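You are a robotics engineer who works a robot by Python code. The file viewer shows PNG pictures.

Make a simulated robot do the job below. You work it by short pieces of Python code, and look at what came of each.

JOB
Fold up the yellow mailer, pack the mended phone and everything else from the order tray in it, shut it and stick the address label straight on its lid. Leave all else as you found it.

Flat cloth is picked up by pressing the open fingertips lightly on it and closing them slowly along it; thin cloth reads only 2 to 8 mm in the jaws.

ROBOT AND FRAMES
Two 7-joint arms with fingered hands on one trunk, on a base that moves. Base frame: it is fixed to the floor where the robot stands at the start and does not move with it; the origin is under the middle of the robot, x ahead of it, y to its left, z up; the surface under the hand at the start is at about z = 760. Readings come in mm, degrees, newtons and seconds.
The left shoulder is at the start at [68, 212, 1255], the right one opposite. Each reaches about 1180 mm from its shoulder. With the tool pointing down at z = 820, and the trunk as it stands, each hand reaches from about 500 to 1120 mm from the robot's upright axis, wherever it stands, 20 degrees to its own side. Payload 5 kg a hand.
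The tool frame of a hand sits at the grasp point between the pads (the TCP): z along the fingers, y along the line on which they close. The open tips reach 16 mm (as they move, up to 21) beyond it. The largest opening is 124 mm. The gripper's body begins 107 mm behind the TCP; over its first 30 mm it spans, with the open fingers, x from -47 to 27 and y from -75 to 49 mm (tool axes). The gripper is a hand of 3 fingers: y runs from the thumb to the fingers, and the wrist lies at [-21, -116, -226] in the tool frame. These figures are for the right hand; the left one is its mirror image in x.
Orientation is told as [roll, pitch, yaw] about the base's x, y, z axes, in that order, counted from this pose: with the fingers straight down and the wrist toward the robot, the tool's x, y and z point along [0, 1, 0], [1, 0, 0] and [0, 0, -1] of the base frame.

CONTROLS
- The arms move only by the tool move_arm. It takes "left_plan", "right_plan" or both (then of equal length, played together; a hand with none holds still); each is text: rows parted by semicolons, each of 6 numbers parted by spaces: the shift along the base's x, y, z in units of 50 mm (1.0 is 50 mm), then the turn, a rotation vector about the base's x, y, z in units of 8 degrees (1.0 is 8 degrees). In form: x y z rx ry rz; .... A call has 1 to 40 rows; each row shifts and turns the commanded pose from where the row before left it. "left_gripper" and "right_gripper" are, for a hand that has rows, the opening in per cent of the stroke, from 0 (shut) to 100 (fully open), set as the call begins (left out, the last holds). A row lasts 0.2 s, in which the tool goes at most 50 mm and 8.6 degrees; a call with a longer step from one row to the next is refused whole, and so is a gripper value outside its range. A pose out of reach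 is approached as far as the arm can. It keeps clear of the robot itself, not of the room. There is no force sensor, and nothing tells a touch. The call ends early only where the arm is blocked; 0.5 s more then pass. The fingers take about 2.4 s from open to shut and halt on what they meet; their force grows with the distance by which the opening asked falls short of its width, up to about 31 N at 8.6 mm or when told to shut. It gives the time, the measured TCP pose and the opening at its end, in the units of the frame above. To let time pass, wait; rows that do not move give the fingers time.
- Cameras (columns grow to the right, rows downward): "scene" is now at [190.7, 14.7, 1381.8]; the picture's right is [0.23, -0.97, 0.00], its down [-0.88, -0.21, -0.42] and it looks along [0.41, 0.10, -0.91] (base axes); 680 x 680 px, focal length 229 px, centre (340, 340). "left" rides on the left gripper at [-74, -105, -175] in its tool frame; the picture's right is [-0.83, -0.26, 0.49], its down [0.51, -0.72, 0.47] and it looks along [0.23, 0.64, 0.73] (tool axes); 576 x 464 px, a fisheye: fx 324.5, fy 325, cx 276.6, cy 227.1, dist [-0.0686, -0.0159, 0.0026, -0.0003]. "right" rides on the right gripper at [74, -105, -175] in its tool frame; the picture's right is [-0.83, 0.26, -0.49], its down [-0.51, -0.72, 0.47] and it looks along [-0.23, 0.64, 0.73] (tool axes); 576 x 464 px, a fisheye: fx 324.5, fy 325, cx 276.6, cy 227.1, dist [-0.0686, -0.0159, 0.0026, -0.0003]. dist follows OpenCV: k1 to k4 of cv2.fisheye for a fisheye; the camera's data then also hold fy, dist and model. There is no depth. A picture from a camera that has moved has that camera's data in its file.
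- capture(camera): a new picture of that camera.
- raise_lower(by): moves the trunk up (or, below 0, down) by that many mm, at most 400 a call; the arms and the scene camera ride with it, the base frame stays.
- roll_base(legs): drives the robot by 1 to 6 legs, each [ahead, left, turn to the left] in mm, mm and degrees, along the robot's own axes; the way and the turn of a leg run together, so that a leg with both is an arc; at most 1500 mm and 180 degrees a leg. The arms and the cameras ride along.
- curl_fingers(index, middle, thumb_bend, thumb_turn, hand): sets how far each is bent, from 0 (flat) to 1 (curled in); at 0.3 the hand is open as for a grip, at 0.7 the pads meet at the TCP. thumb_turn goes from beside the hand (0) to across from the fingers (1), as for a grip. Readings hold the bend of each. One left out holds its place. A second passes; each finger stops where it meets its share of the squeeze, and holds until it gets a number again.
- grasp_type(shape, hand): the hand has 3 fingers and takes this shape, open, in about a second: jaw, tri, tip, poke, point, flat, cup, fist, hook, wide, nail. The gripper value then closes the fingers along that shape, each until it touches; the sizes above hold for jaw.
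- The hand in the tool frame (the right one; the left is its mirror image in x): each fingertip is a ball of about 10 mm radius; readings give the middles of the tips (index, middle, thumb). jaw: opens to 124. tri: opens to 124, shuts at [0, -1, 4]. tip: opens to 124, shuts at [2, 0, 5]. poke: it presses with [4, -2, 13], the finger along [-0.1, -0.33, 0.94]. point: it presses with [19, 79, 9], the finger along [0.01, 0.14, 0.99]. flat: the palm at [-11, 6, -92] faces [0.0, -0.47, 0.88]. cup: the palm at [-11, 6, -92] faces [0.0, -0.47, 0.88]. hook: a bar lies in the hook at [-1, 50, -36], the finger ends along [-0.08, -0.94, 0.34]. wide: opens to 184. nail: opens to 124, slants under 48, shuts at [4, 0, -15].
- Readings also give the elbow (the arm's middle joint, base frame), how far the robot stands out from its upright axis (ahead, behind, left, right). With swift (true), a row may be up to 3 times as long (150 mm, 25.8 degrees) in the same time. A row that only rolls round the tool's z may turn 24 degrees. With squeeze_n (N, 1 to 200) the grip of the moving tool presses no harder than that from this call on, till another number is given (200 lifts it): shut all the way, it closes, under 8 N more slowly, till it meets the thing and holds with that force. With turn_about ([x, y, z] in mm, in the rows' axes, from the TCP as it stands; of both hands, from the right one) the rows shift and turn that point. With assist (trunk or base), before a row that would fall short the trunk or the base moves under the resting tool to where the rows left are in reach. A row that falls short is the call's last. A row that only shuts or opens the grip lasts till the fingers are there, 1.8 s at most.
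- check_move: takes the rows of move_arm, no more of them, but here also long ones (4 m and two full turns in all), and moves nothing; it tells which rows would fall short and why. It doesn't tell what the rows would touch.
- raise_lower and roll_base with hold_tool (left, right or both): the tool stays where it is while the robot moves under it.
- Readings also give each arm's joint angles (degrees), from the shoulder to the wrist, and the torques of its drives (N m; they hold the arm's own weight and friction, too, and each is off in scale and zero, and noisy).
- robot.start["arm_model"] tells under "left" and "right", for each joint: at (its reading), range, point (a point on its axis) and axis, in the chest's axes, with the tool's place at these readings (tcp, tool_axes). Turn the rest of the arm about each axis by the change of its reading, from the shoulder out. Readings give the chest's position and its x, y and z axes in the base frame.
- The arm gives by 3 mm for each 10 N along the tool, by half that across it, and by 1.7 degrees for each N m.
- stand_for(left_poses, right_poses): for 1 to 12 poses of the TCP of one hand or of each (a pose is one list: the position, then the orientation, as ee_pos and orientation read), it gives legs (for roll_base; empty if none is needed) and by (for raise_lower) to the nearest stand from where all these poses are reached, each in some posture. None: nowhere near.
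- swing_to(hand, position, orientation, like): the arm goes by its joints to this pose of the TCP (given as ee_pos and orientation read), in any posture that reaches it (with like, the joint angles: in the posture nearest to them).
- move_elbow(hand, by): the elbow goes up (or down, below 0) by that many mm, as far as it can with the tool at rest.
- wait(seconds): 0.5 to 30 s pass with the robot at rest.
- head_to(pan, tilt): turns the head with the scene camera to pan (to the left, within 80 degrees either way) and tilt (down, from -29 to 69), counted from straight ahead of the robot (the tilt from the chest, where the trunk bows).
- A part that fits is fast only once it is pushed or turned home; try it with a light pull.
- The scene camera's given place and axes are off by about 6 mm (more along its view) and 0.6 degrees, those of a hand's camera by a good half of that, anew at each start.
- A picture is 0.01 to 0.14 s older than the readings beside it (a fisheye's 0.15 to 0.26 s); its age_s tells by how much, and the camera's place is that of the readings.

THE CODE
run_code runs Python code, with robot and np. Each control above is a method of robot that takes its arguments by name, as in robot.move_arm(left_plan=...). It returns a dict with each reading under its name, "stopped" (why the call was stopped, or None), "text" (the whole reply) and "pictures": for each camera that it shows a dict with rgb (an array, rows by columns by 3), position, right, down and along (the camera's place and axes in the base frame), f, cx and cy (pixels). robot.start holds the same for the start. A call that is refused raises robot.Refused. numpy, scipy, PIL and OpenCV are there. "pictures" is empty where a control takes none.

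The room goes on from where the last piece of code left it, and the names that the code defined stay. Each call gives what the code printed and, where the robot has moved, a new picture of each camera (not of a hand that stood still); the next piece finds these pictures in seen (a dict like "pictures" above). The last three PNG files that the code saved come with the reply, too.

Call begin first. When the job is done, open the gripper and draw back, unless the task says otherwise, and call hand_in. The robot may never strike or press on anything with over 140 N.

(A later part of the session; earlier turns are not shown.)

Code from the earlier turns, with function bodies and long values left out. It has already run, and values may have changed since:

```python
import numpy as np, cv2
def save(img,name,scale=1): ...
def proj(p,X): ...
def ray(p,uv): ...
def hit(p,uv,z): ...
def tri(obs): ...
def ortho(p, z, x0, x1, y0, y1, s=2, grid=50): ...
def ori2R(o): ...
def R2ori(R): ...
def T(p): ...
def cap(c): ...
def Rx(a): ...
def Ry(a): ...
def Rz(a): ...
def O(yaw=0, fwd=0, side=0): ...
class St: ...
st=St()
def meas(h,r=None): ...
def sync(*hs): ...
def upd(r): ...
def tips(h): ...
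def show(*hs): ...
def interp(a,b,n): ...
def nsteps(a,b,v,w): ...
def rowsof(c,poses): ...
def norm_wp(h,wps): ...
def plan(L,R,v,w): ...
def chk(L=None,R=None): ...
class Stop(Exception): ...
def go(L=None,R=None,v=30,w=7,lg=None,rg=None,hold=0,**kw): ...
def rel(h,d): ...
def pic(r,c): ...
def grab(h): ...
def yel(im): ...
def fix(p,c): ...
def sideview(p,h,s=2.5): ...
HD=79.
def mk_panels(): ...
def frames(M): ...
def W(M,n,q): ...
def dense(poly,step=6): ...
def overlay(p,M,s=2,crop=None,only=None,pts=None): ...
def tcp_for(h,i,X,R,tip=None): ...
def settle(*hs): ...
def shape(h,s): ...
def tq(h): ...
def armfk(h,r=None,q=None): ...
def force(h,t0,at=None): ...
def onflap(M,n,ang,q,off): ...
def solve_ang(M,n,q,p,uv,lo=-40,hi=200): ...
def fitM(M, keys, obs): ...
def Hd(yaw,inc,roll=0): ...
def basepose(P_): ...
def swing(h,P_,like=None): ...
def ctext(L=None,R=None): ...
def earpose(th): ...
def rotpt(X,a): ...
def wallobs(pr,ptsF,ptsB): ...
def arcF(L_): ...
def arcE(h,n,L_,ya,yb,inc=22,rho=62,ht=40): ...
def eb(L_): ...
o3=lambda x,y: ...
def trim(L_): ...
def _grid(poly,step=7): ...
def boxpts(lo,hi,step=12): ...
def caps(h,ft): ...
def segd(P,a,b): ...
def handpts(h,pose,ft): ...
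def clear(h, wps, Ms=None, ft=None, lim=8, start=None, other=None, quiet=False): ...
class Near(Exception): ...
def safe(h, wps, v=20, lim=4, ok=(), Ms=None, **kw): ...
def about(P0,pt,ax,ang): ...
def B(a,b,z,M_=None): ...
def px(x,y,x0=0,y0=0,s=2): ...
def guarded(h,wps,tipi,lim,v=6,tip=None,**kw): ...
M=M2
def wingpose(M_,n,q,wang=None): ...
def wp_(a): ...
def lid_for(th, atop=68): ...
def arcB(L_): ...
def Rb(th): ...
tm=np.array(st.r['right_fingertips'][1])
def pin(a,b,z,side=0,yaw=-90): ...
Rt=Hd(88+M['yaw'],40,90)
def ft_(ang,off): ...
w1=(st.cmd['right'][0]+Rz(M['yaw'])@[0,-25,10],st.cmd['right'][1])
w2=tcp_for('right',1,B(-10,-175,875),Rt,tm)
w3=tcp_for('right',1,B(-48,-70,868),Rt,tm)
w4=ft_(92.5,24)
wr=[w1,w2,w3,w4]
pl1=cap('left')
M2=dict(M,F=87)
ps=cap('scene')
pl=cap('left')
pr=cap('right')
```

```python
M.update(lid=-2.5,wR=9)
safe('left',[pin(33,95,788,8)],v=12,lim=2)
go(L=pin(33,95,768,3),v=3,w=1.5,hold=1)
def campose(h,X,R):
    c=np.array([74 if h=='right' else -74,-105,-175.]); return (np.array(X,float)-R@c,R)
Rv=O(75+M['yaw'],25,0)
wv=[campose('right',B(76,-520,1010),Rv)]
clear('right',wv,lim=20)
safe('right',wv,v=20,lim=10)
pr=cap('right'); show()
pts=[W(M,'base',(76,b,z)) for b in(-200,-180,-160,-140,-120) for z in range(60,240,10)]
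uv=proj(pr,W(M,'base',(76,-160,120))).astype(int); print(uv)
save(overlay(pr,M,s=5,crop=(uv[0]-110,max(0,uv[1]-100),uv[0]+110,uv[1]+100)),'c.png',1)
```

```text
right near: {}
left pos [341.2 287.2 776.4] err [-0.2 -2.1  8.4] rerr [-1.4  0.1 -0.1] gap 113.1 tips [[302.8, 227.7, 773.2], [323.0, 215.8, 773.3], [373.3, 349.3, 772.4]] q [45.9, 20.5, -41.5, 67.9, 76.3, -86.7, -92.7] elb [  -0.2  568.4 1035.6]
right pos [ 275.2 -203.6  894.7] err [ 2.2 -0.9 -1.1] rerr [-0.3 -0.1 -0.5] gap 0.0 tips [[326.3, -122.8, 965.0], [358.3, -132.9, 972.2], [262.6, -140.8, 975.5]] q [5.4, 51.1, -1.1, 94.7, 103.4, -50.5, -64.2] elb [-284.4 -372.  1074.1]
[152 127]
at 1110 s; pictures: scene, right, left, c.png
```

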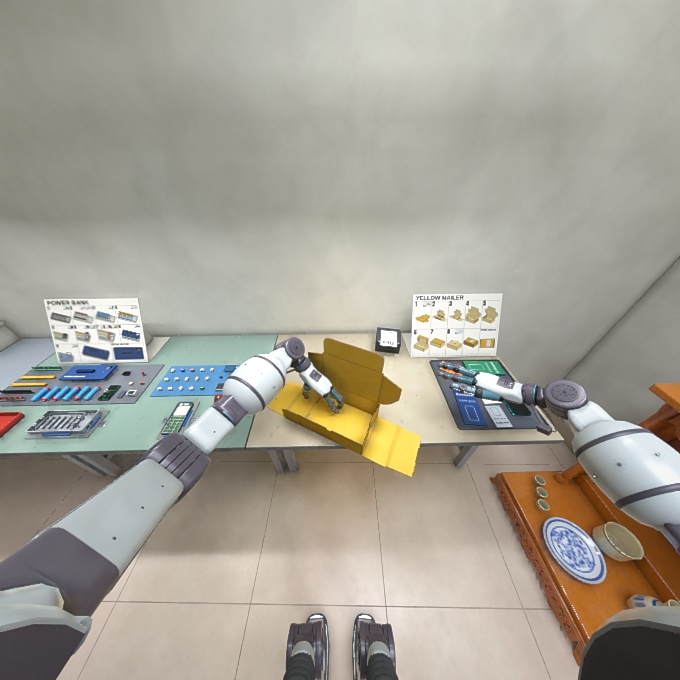

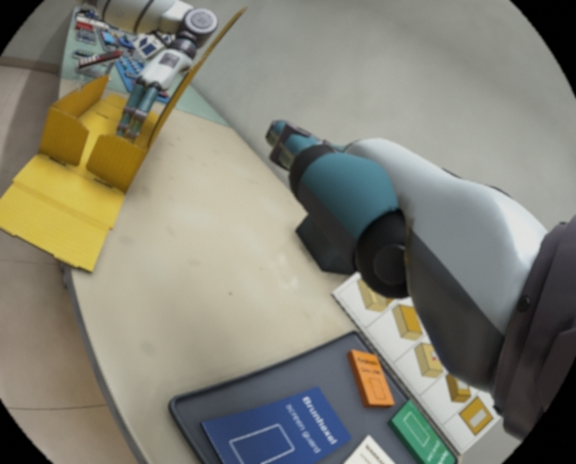

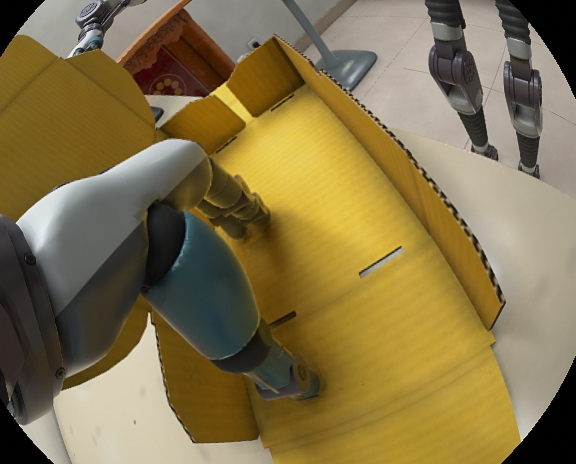

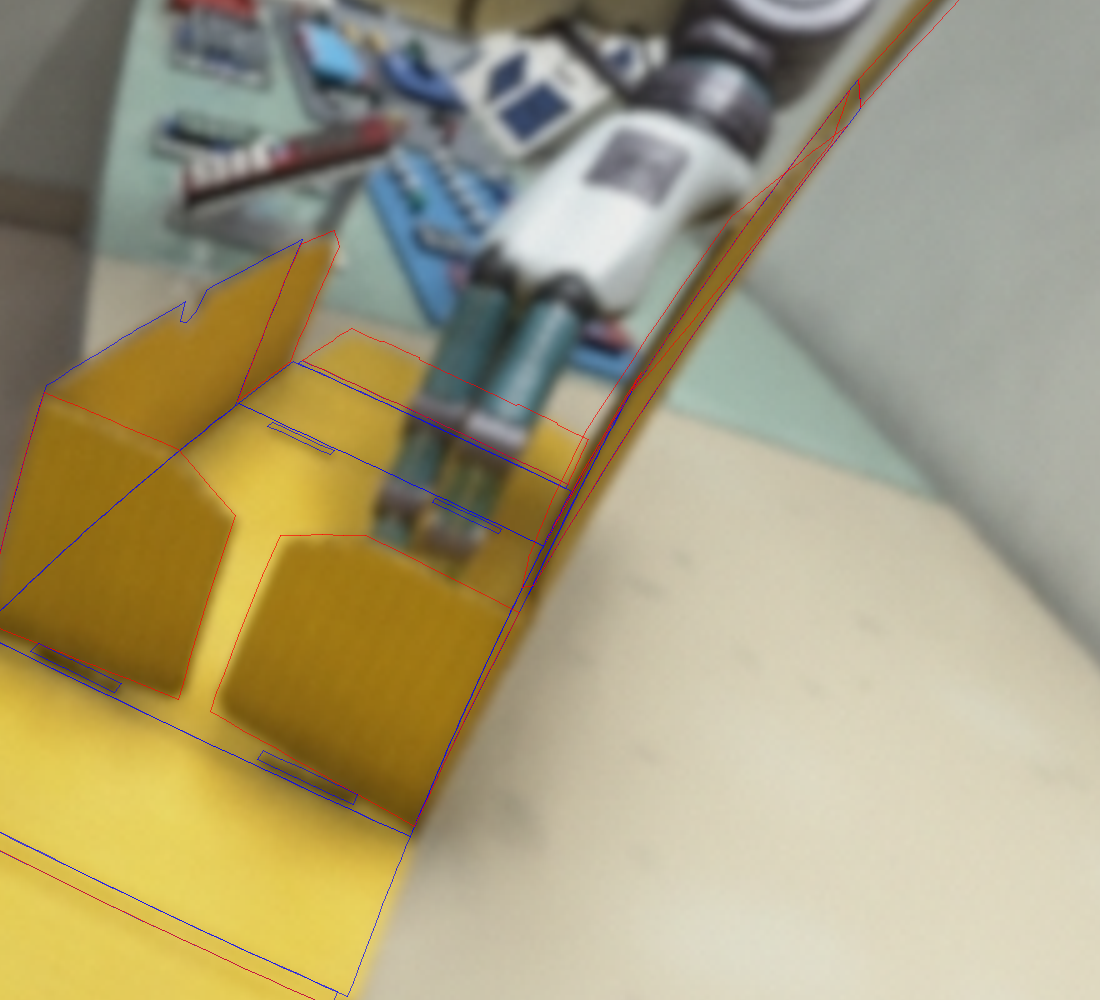

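```python
M.update(u=270.5,v=218.5)
for s_ in (3,0,-2,-4): print(s_,end=' '); clear('left',[pin(32,96,776,s_)],[M],lim=25)
go(L=(st.cmd['left'][0],O(-90+M['yaw'],0,-2.5)),v=3,w=1,hold=2)
pr=cap('right'); show('left')
save(overlay(pr,M,s=5,crop=(uv[0]-110,max(0,uv[1]-100),uv[0]+110,uv[1]+100)),'c.png',1)
```

```text
3 left near: {'base/f0': (16, 0), 'table/f0': (19, 0), 'base/tip0': (-1, 0), 'table/tip0': (1, 0), 'B/f1': (20, 0), 'lid/f1': (23, 0), 'base/f1': (18, 0), 'table/f1': (21, 0), 'base/tip1': (-2, 0), 'B/tip1': (21, 0), 'table/tip1': (1, 0), 'SL/th': (19, 0), 'table/th': (22, 0), 'SL/tip2': (1, 0), 'table/tip2': (4, 0), 'lid/palm': (18, 0), 'wL/palm': (22, 0), 'wL/wrist': (18, 0)}
0 left near: {'base/f0': (17, 0), 'table/f0': (19, 0), 'base/tip0': (-1, 0), 'table/tip0': (2, 0), 'B/f1': (19, 0), 'lid/f1': (20, 0), 'base/f1': (17, 0), 'table/f1': (20, 0), 'base/tip1': (-3, 0), 'B/tip1': (21, 0), 'table/tip1': (0, 0), 'SL/th': (19, 0), 'table/th': (22, 0), 'SL/tip2': (1, 0), 'table/tip2': (4, 0), 'B/palm': (23, 0), 'lid/palm': (13, 0), 'wL/palm': (15, 0), 'lid/wrist': (22, 0), 'wL/wrist': (9, 0)}
-2 left near: {'base/f0': (17, 0), 'table/f0': (20, 0), 'base/tip0': (-1, 0), 'table/tip0': (2, 0), 'B/f1': (18, 0), 'lid/f1': (18, 0), 'base/f1': (16, 0), 'table/f1': (19, 0), 'base/tip1': (-3, 0), 'B/tip1': (21, 0), 'table/tip1': (0, 0), 'SL/th': (19, 0), 'table/th': (22, 0), 'SL/tip2': (1, 0), 'table/tip2': (3, 0), 'B/palm': (20, 0), 'lid/palm': (10, 0), 'wL/palm': (11, 0), 'lid/wrist': (18, 0), 'wL/wrist': (2, 0)}
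-4 left near: {'base/f0': (17, 0), 'table/f0': (20, 0), 'base/tip0': (0, 0), 'table/tip0': (2, 0), 'B/f1': (16, 0), 'lid/f1': (16, 0), 'base/f1': (16, 0), 'table/f1': (19, 0), 'base/tip1': (-4, 0), 'B/tip1': (20, 0), 'table/tip1': (-1, 0), 'eBL/th': (25, 0), 'SL/th': (19, 0), 'table/th': (22, 0), 'SL/tip2': (1, 0), 'table/tip2': (3, 0), 'B/palm': (18, 0), 'lid/palm': (7, 0), 'wL/palm': (7, 0), 'lid/wrist': (14, 0), 'wL/wrist': (-4, 0)}
left pos [342.7 288.  776.4] err [ 1.3 -1.3  8.4] rerr [-2.  -0.2 -0.1] gap 112.1 tips [[304.0, 228.7, 774.4], [324.4, 215.5, 773.6], [373.6, 349.6, 772.4]] q [48.3, 18.5, -42.4, 63.1, 76.9, -90.2, -91.5] elb [  16.8  552.6 1045.7]
at 1114 s; pictures: scene, left, c.png
```

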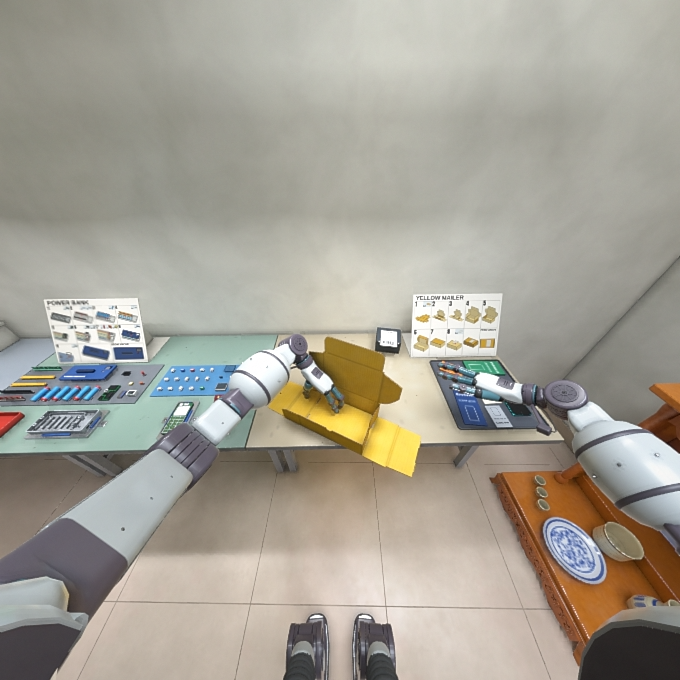

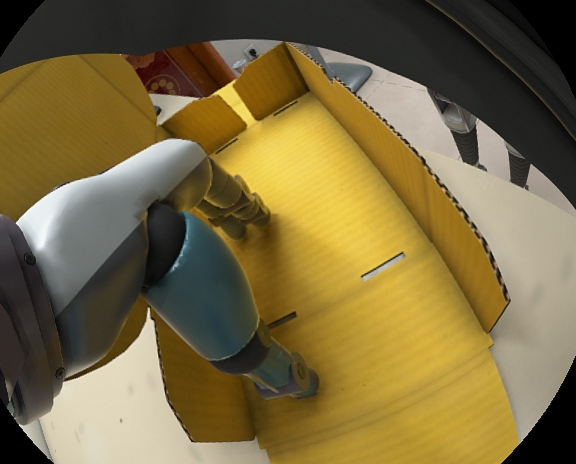

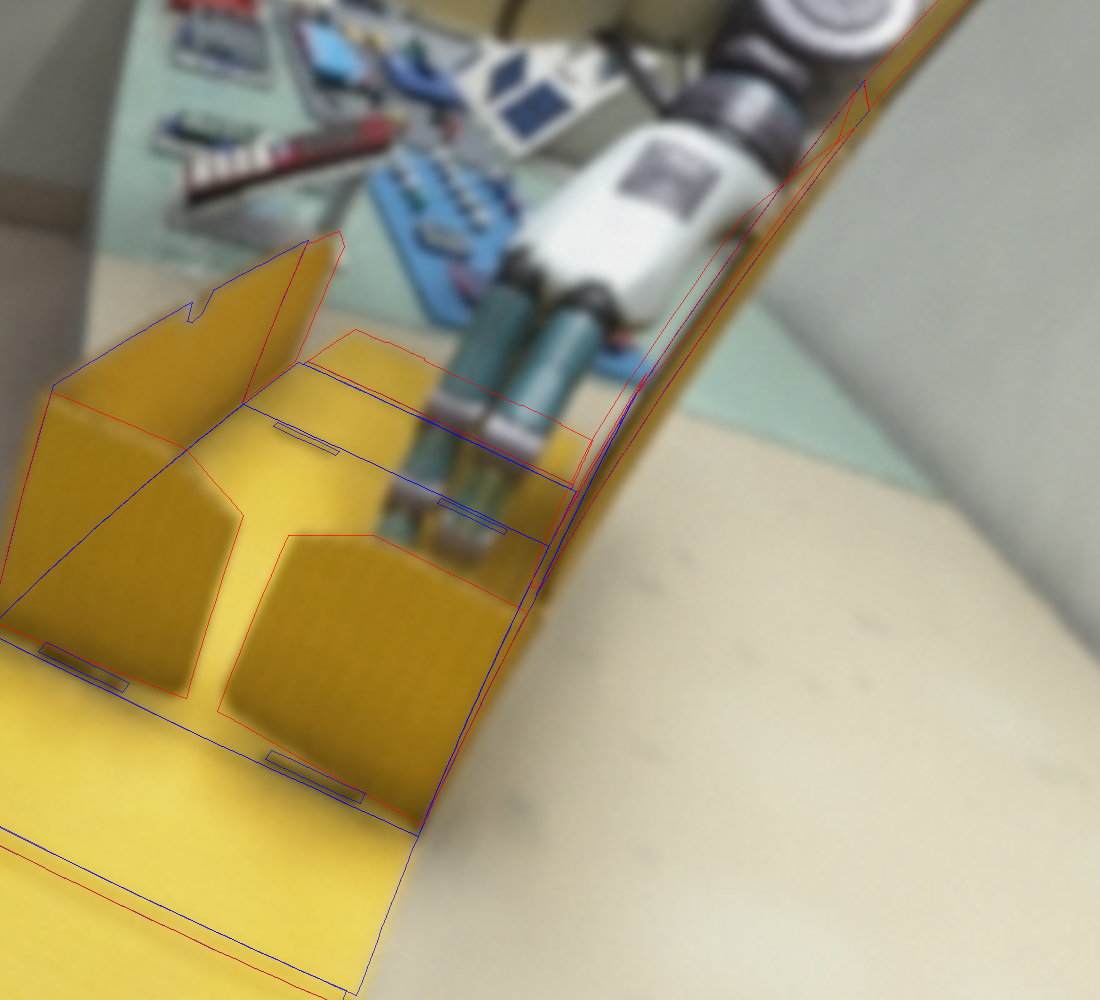

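```python
M.update(B=86.5,lid=-2.5)
def Ms_(sd,S,r): return dict(M,**{'S'+sd:S,'P'+sd:r/2,'I'+sd:r/2})
def sideflat(h,L_,a=2,rr=58,tip=None):
    sd='R' if h=='right' else 'L'; s=-1 if sd=='R' else 1
    return [tcp_for(h,1,W(Ms_(sd,S,r),'I'+sd,(a,s*(207.5+rr),off)),Hd(-s*90+M['yaw'],inc,0),tm if tip is None else tip) for S,r,off,inc in L_]
Ls=[(0,0,-20,0),(3,2,-12,0),(12,10,-12,0),(24,15,-12,0),(36,18,-12,0),(48,20,-12,2),(60,22,-12,5),(72,24,-12,8),(82,25,-12,10),(89,28,-12,12),(89,45,-12,15),(89,62,-12,20),(89,80,-12,25),(89,95,-12,30)]
arcS=sideflat('right',Ls)
d=Rz(M['yaw'])@np.array([0,-1,0.])
pre=[(arcS[0][0]+d*90+[-30,0,150],arcS[0][1]),(arcS[0][0]+d*70+[0,0,0],arcS[0][1]),arcS[0]]
clear('right',pre,lim=20); clear('right',arcS,[Ms_('R',S,r) for S,r,_,_ in Ls],lim=15); ctext(R=pre+arcS)
print([np.round(w[0]+w[1]@tm) for w in arcS])
```

```text
right near: {'IR/tip1': (4, 2), 'IR/f1': (2, 2), 'IR/f0': (10, 2), 'IR/tip0': (12, 2)}
right near: {'IR/f0': (6, 1), 'IR/tip0': (-1, 13), 'IR/f1': (-4, 1), 'IR/tip1': (-2, 1)}
every row is in reach
[array([154., -20., 742.]), array([154., -21., 760.]), array([155., -18., 791.]), array([160.,  -8., 824.]), array([168.,   8., 852.]), array([178.,  28., 875.]), array([190.,  53., 891.]), array([204.,  80., 902.]), array([215., 103., 905.]), array([224., 122., 903.]), array([232., 137., 896.]), array([238., 149., 884.]), array([243., 159., 868.]), array([245., 163., 852.])]
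at 1116 s; pictures: scene
```

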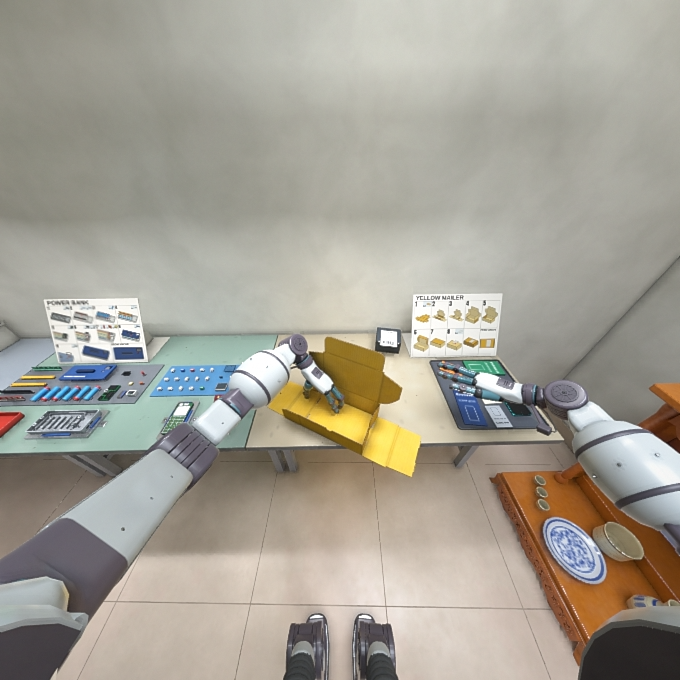

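```python
e0=sideflat('right',[(0,0,-28,0)])[0]
pre=[(e0[0]+d*90+[-30,0,160],e0[1]),(e0[0]+d*70+[-5,0,0],e0[1]),e0]
safe('right',pre[:2],v=22,lim=8)
pr0=cap('right'); print(tips('right'))
safe('right',pre[2:],v=10,lim=5)
ok=guarded('right',arcS[1:6],1,8,v=7,tip=tm)
show()
pr=cap('right'); ps=cap('scene'); pl=cap('left')
M2=Ms_('R',48,20)
save(overlay(pr,M2,s=2,pts=tips('right')),'c.png',1); save(overlay(ps,M2,s=3,crop=(230,280,520,500),pts=tips('right')),'a.png',1); save(overlay(pl,M2,s=2),'b.png',1)
```

```text
[[  88.2  -81.5  722. ]
 [ 121.1  -84.3  731.5]
 [  31.1 -116.3  722.1]]
[ 4.6 -1.3 -1.9] [ 4.3  0.1 -2.7] [ 5.  -0.4 -4.8] [ 5.1 -0.8 -2. ] [ 4.9 -0.3 -0.1] 
left pos [342.4 287.7 776.5] err [ 1.  -1.6  8.5] rerr [-2.  -0.   0.2] gap 111.0 tips [[304.0, 228.2, 774.6], [324.3, 216.3, 772.9], [372.6, 349.8, 772.5]] q [48.3, 18.6, -42.3, 63.4, 76.9, -90.1, -91.1] elb [  14.5  555.1 1046.7]
right pos [125.5 -50.9 781.6] err [ 3.6  0.3 -0.9] rerr [-0.2 -0.1 -0.4] gap 0.0 tips [[147.7, 29.8, 863.8], [182.8, 28.0, 874.6], [91.5, -4.7, 867.2]] q [-9.7, 36.5, 0.4, 101.1, 106.9, -56.2, -86.8] elb [-386.1 -280.5  997.6]
at 1134 s; pictures: scene, right, c.png, a.png, b.png
```

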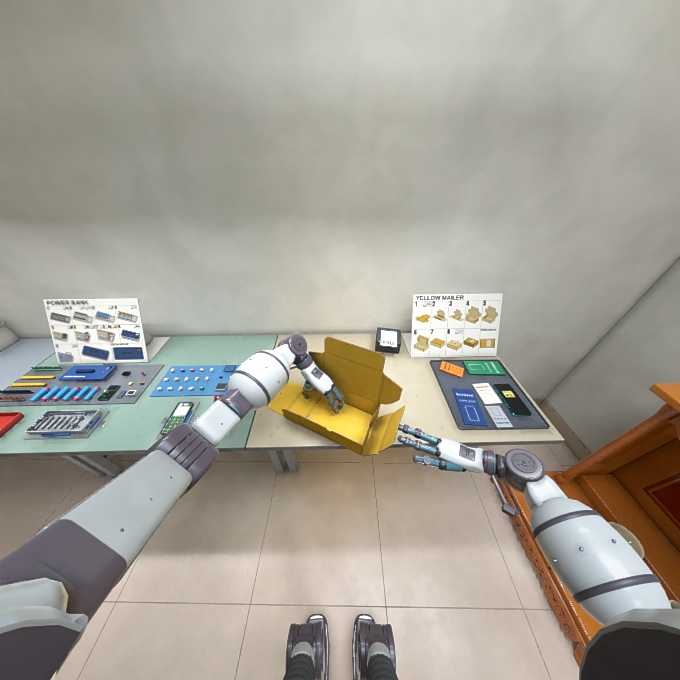

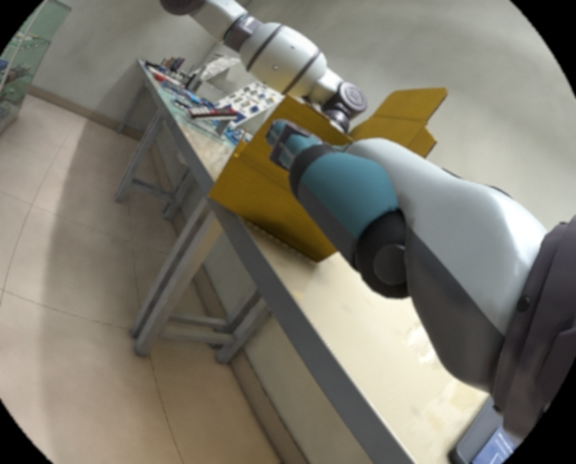

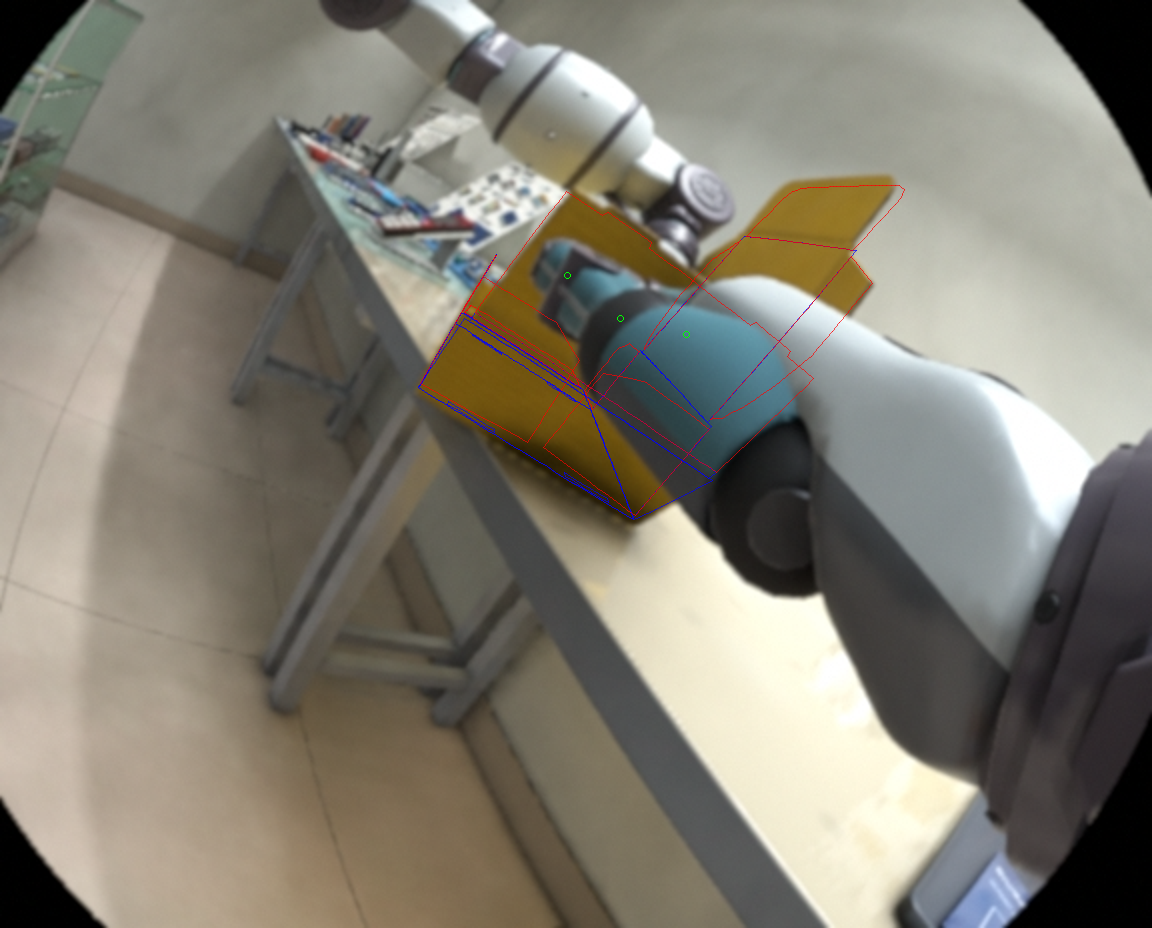

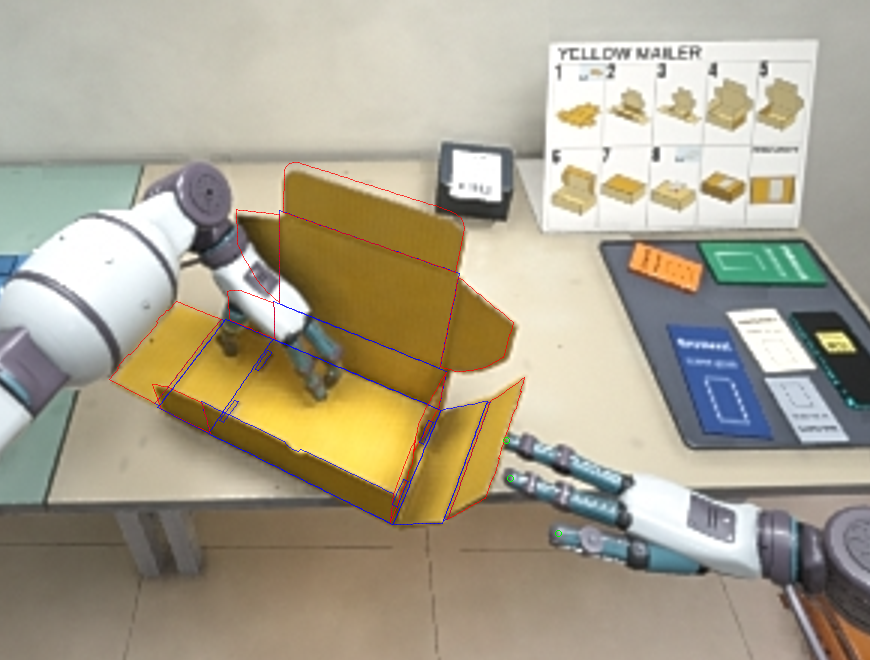

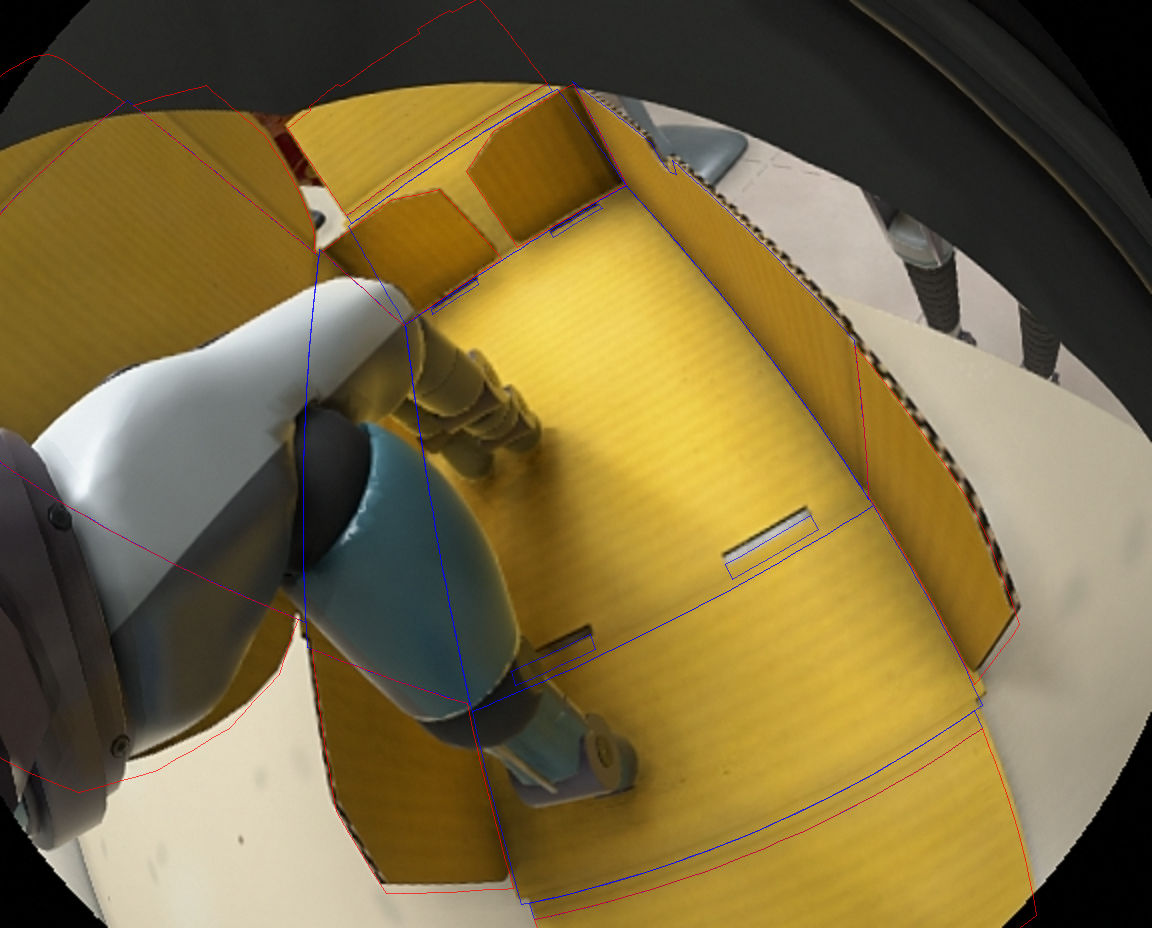

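```python
ok=guarded('right',arcS[6:11],1,9,v=6,tip=tm)
show()
pr=cap('right'); ps=cap('scene'); pl=cap('left')
M2=Ms_('R',89,44)
save(overlay(pr,M2,s=2,pts=tips('right')),'c.png',1); save(overlay(ps,M2,s=3,crop=(230,280,520,500),pts=tips('right')),'a.png',1); save(overlay(pl,M2,s=2),'b.png',1)
```

```text
[ 4.3  0.4 -5.3] [4.9 0.9 2.3] [ 6.3 -1.3 -4.4] [ 5.3 -0.6 -0.9] [ 4.4 -0.3 -0.3] 
left pos [342.1 288.6 776.7] err [ 0.7 -0.7  8.7] rerr [-1.8 -0.1  0. ] gap 110.7 tips [[303.4, 229.2, 774.6], [324.3, 216.5, 773.3], [370.8, 350.0, 774.6]] q [48.5, 18.6, -42.4, 63.4, 76.8, -90.2, -91.1] elb [  16.8  553.4 1042.2]
right pos [171.3  41.7 826.5] err [ 3.6  0.8 -1.3] rerr [ 0.3 -0.1 -0.5] gap 0.0 tips [[201.9, 137.0, 889.8], [236.4, 136.4, 895.8], [145.8, 104.0, 904.6]] q [2.9, 40.5, -14.9, 111.6, 80.1, -50.4, -53.4] elb [-307.4 -304.8 1005.1]
at 1144 s; pictures: scene, right, c.png, a.png, b.png
```

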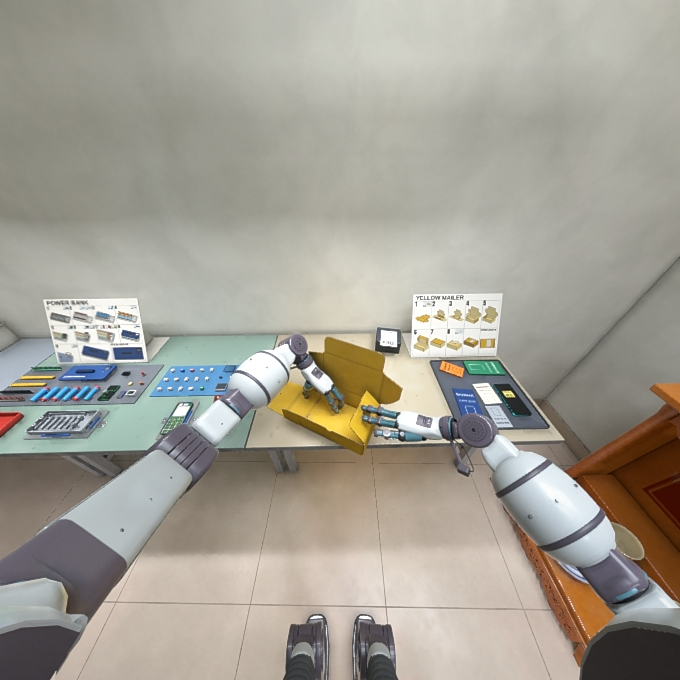

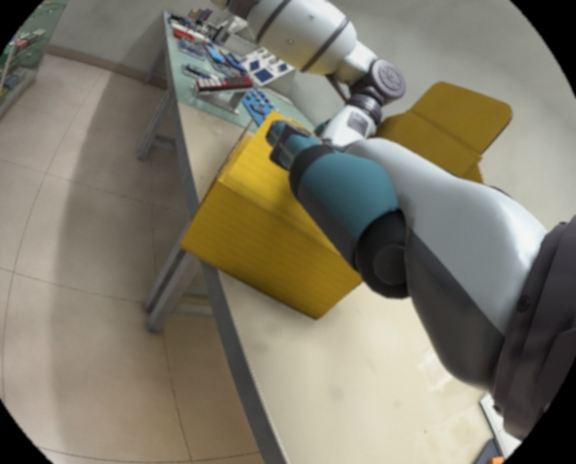

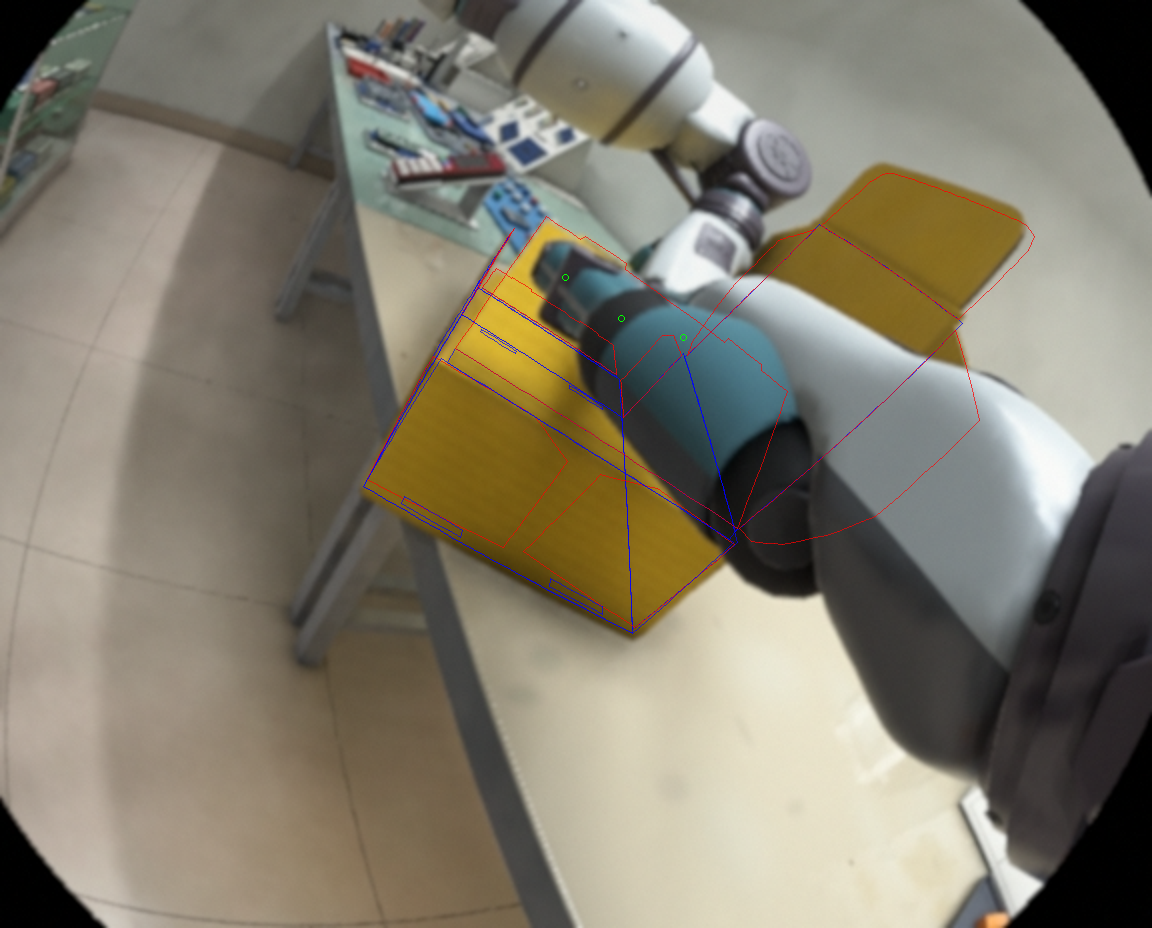

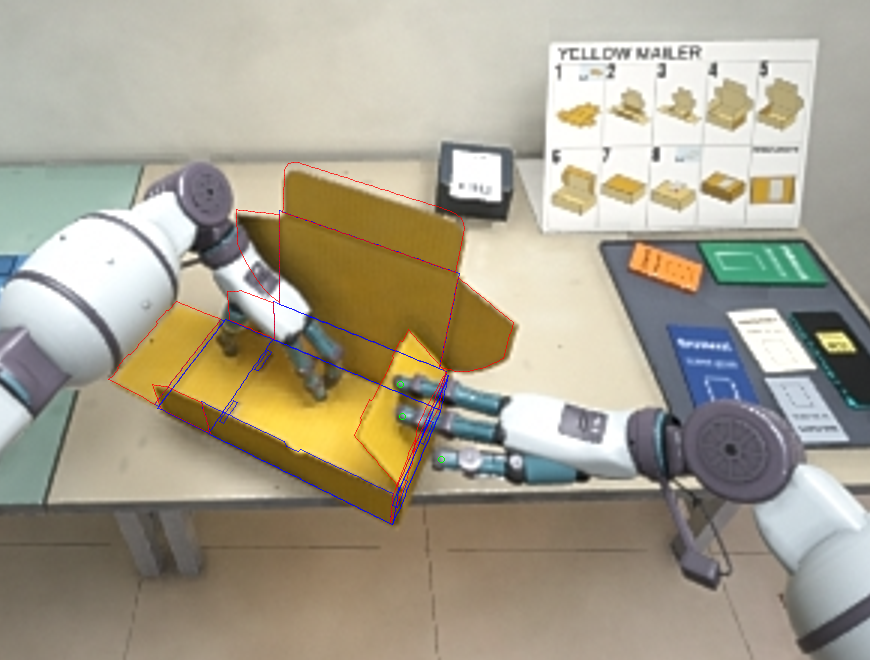

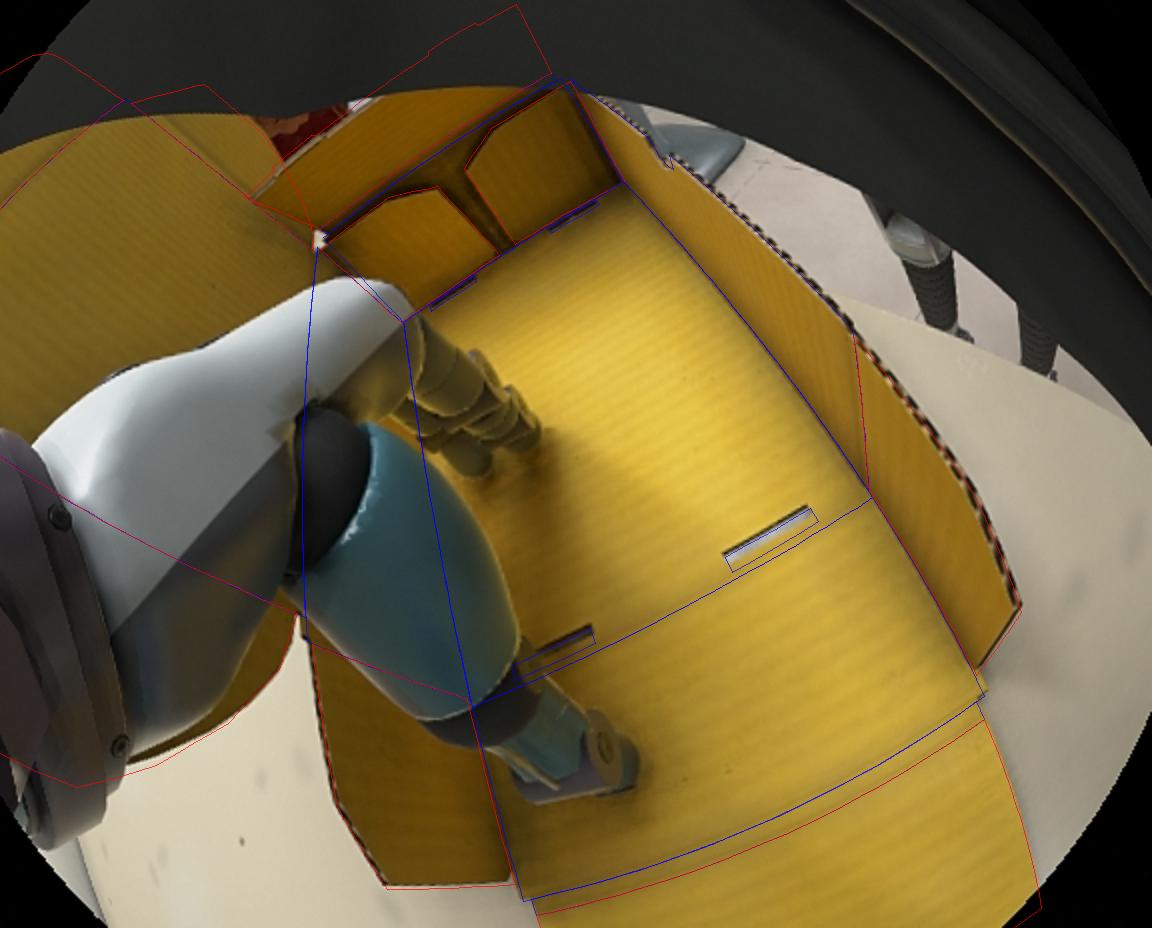

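```python
more=sideflat('right',[(89,62,-12,20),(89,80,-12,26),(89,92,-12,32),(89,104,-12,38)],a=8)
clear('right',more,[Ms_('R',89,r) for r in(62,80,92,104)],lim=12)
ok=guarded('right',more,1,9,v=5,tip=tm)
show()
pr=cap('right'); ps=cap('scene'); pl=cap('left')
M2=Ms_('R',88,102)
save(overlay(pr,M2,s=2,pts=tips('right')),'c.png',1); save(overlay(ps,M2,s=3,crop=(230,280,520,500),pts=tips('right')),'a.png',1); save(overlay(pl,M2,s=2),'b.png',1)
```

```text
right near: {'IR/tip0': (-1, 3), 'IR/tip1': (1, 0), 'IR/f0': (11, 3)}
[ 4.4 -0.7  0.4] [ 6.7 -0.1  0.1] [6.4 2.8 0.9] [ 4.1 -1.2 -3.1] 
left pos [342.2 288.6 776.7] err [ 0.8 -0.7  8.7] rerr [-1.9 -0.  -0.1] gap 111.0 tips [[303.4, 229.3, 774.7], [324.3, 216.6, 773.4], [371.1, 350.1, 774.4]] q [48.5, 18.6, -42.4, 63.5, 76.8, -90.2, -91.1] elb [  16.8  553.4 1042.2]
right pos [182.8  50.1 823.4] err [ 4.   0.6 -1.2] rerr [ 0.  -0.1 -0.2] gap 0.0 tips [[220.4, 161.8, 844.0], [255.0, 159.9, 839.6], [169.1, 136.6, 877.8]] q [16.7, 39.5, -26.9, 113.5, 56.1, -69.2, -29.4] elb [-218.8 -290.2 1007.2]
at 1150 s; pictures: scene, right, c.png, a.png, b.png
```

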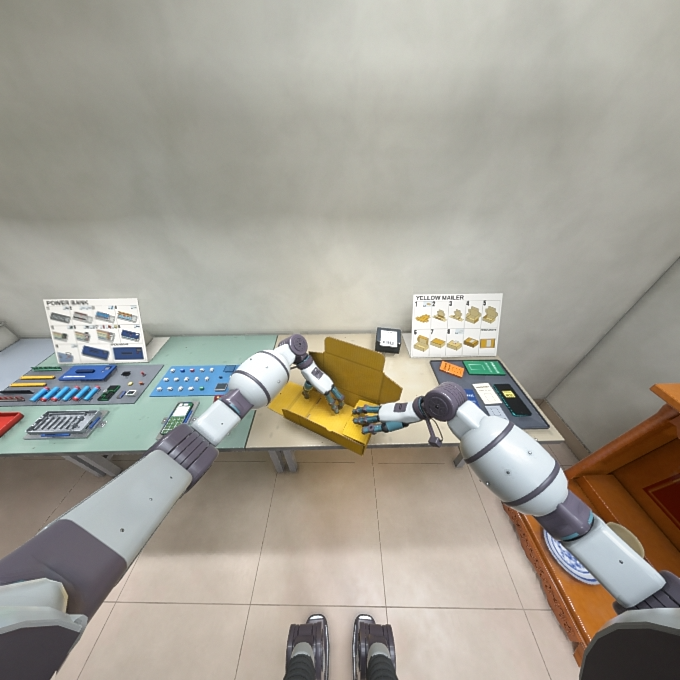

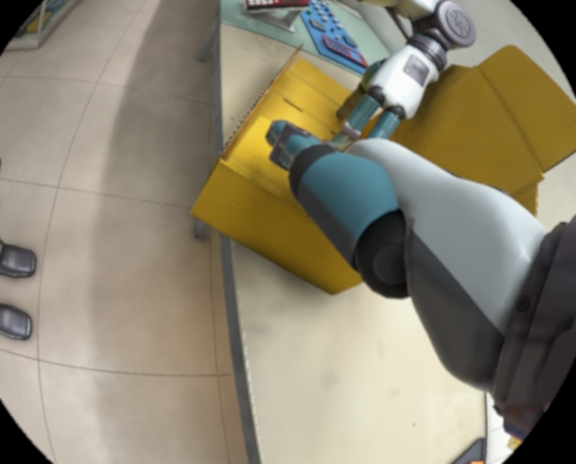

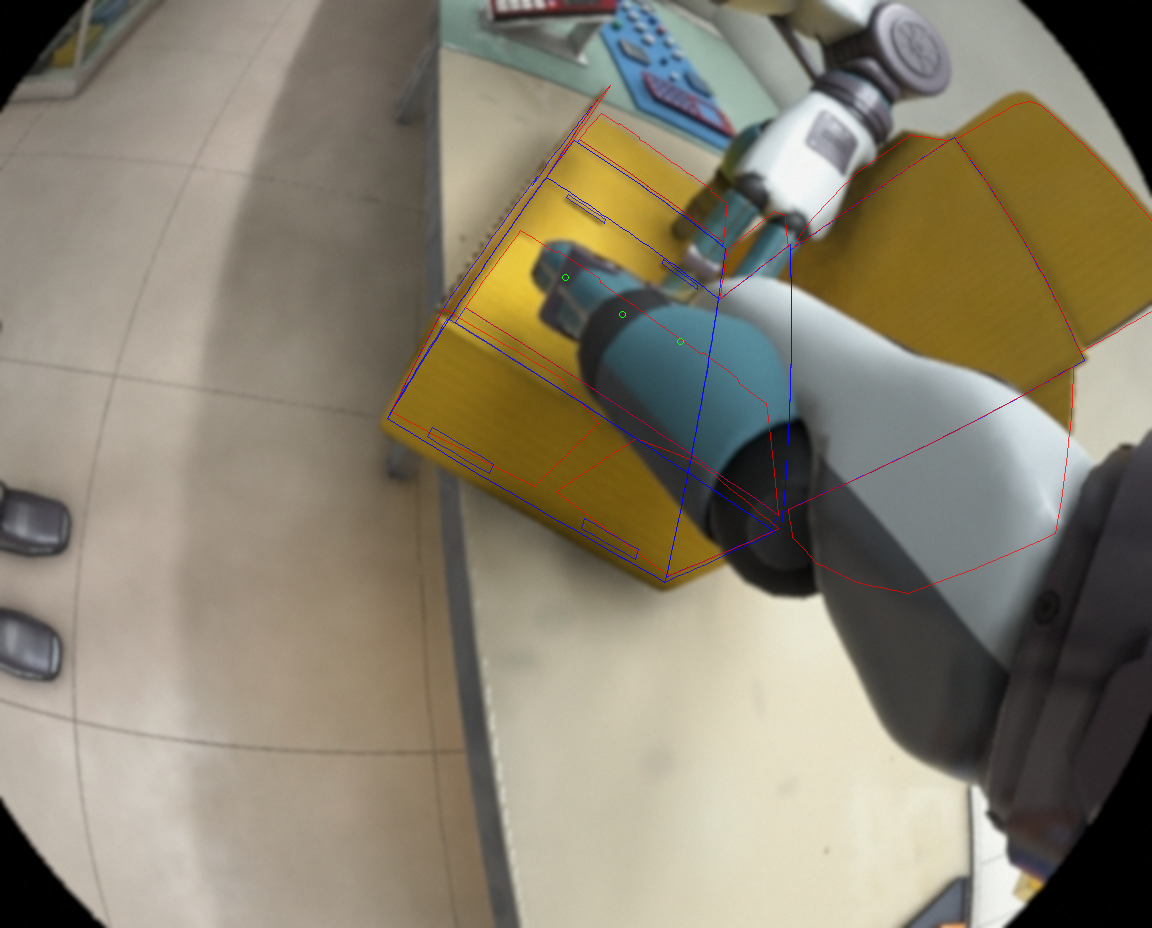

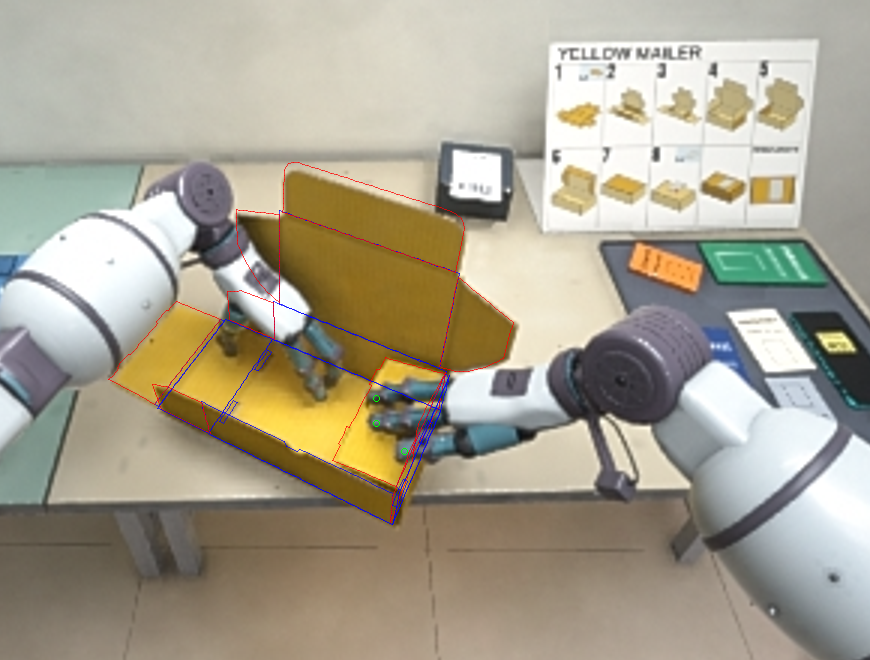

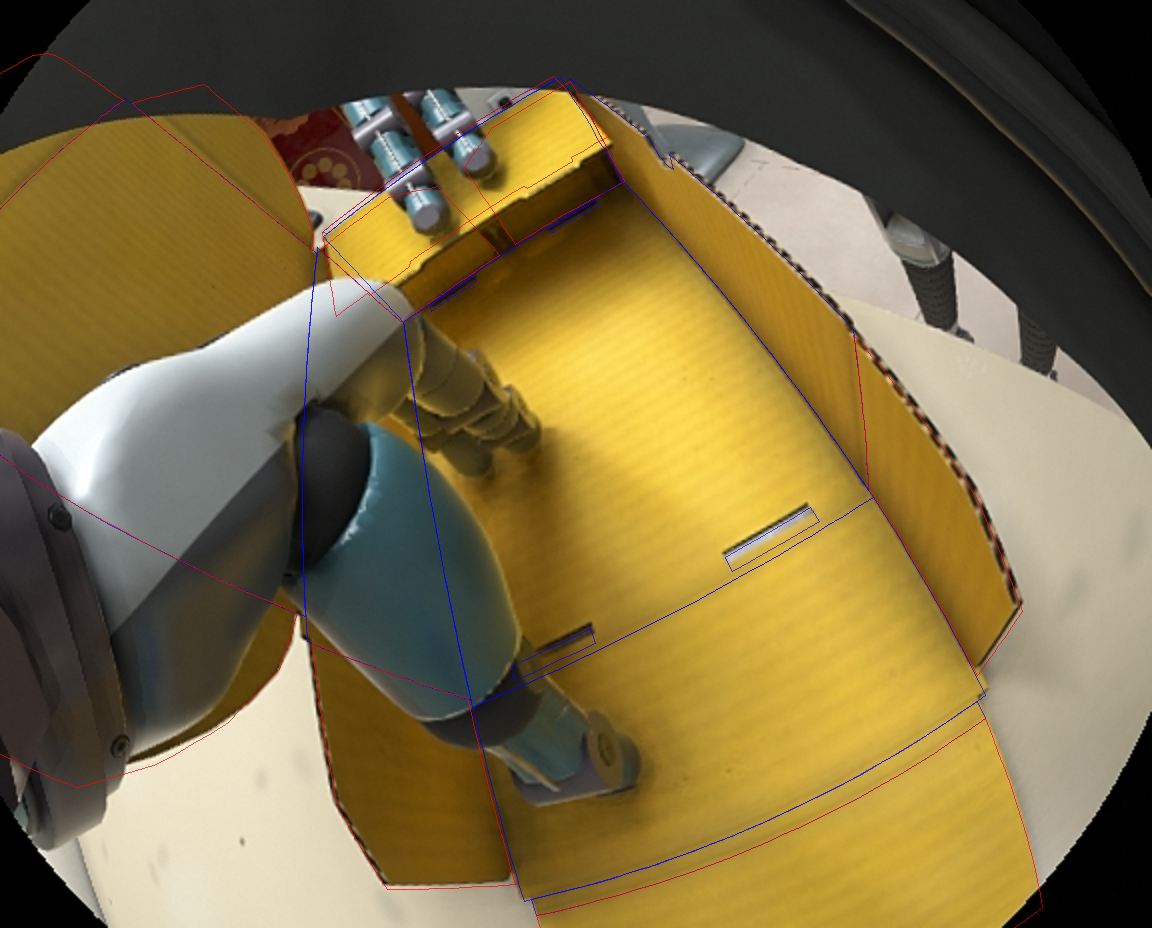

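```python
upd(robot.wait(seconds=1))
back=sideflat('right',[(89,92,-12,32),(86,80,-12,26),(80,68,-12,22),(72,58,-12,18),(64,50,-12,14),(58,42,-14,10),(52,32,-20,8),(50,25,-40,8)],a=8)
go(R=back,v=5)
show('right')
pr=cap('right'); ps=cap('scene'); pl=cap('left')
M2=Ms_('R',62,48)
save(overlay(pr,M2,s=2,pts=tips('right')),'c.png',1); save(overlay(ps,M2,s=3,crop=(230,280,520,500),pts=tips('right')),'a.png',1); save(overlay(pl,M2,s=2),'b.png',1)
```

```text
right pos [118.5 -79.1 789.3] err [ 3.5 -0.7 -2.2] rerr [-0.1  0.2 -0. ] gap 0.0 tips [[145.2, 9.4, 868.0], [179.5, 8.3, 871.0], [88.6, -25.3, 872.0]] q [-10.6, 42.3, -0.6, 103.4, 104.2, -54.1, -81.3] elb [-382.8 -319.4 1024.1]
at 1161 s; pictures: scene, right, c.png, a.png, b.png
```

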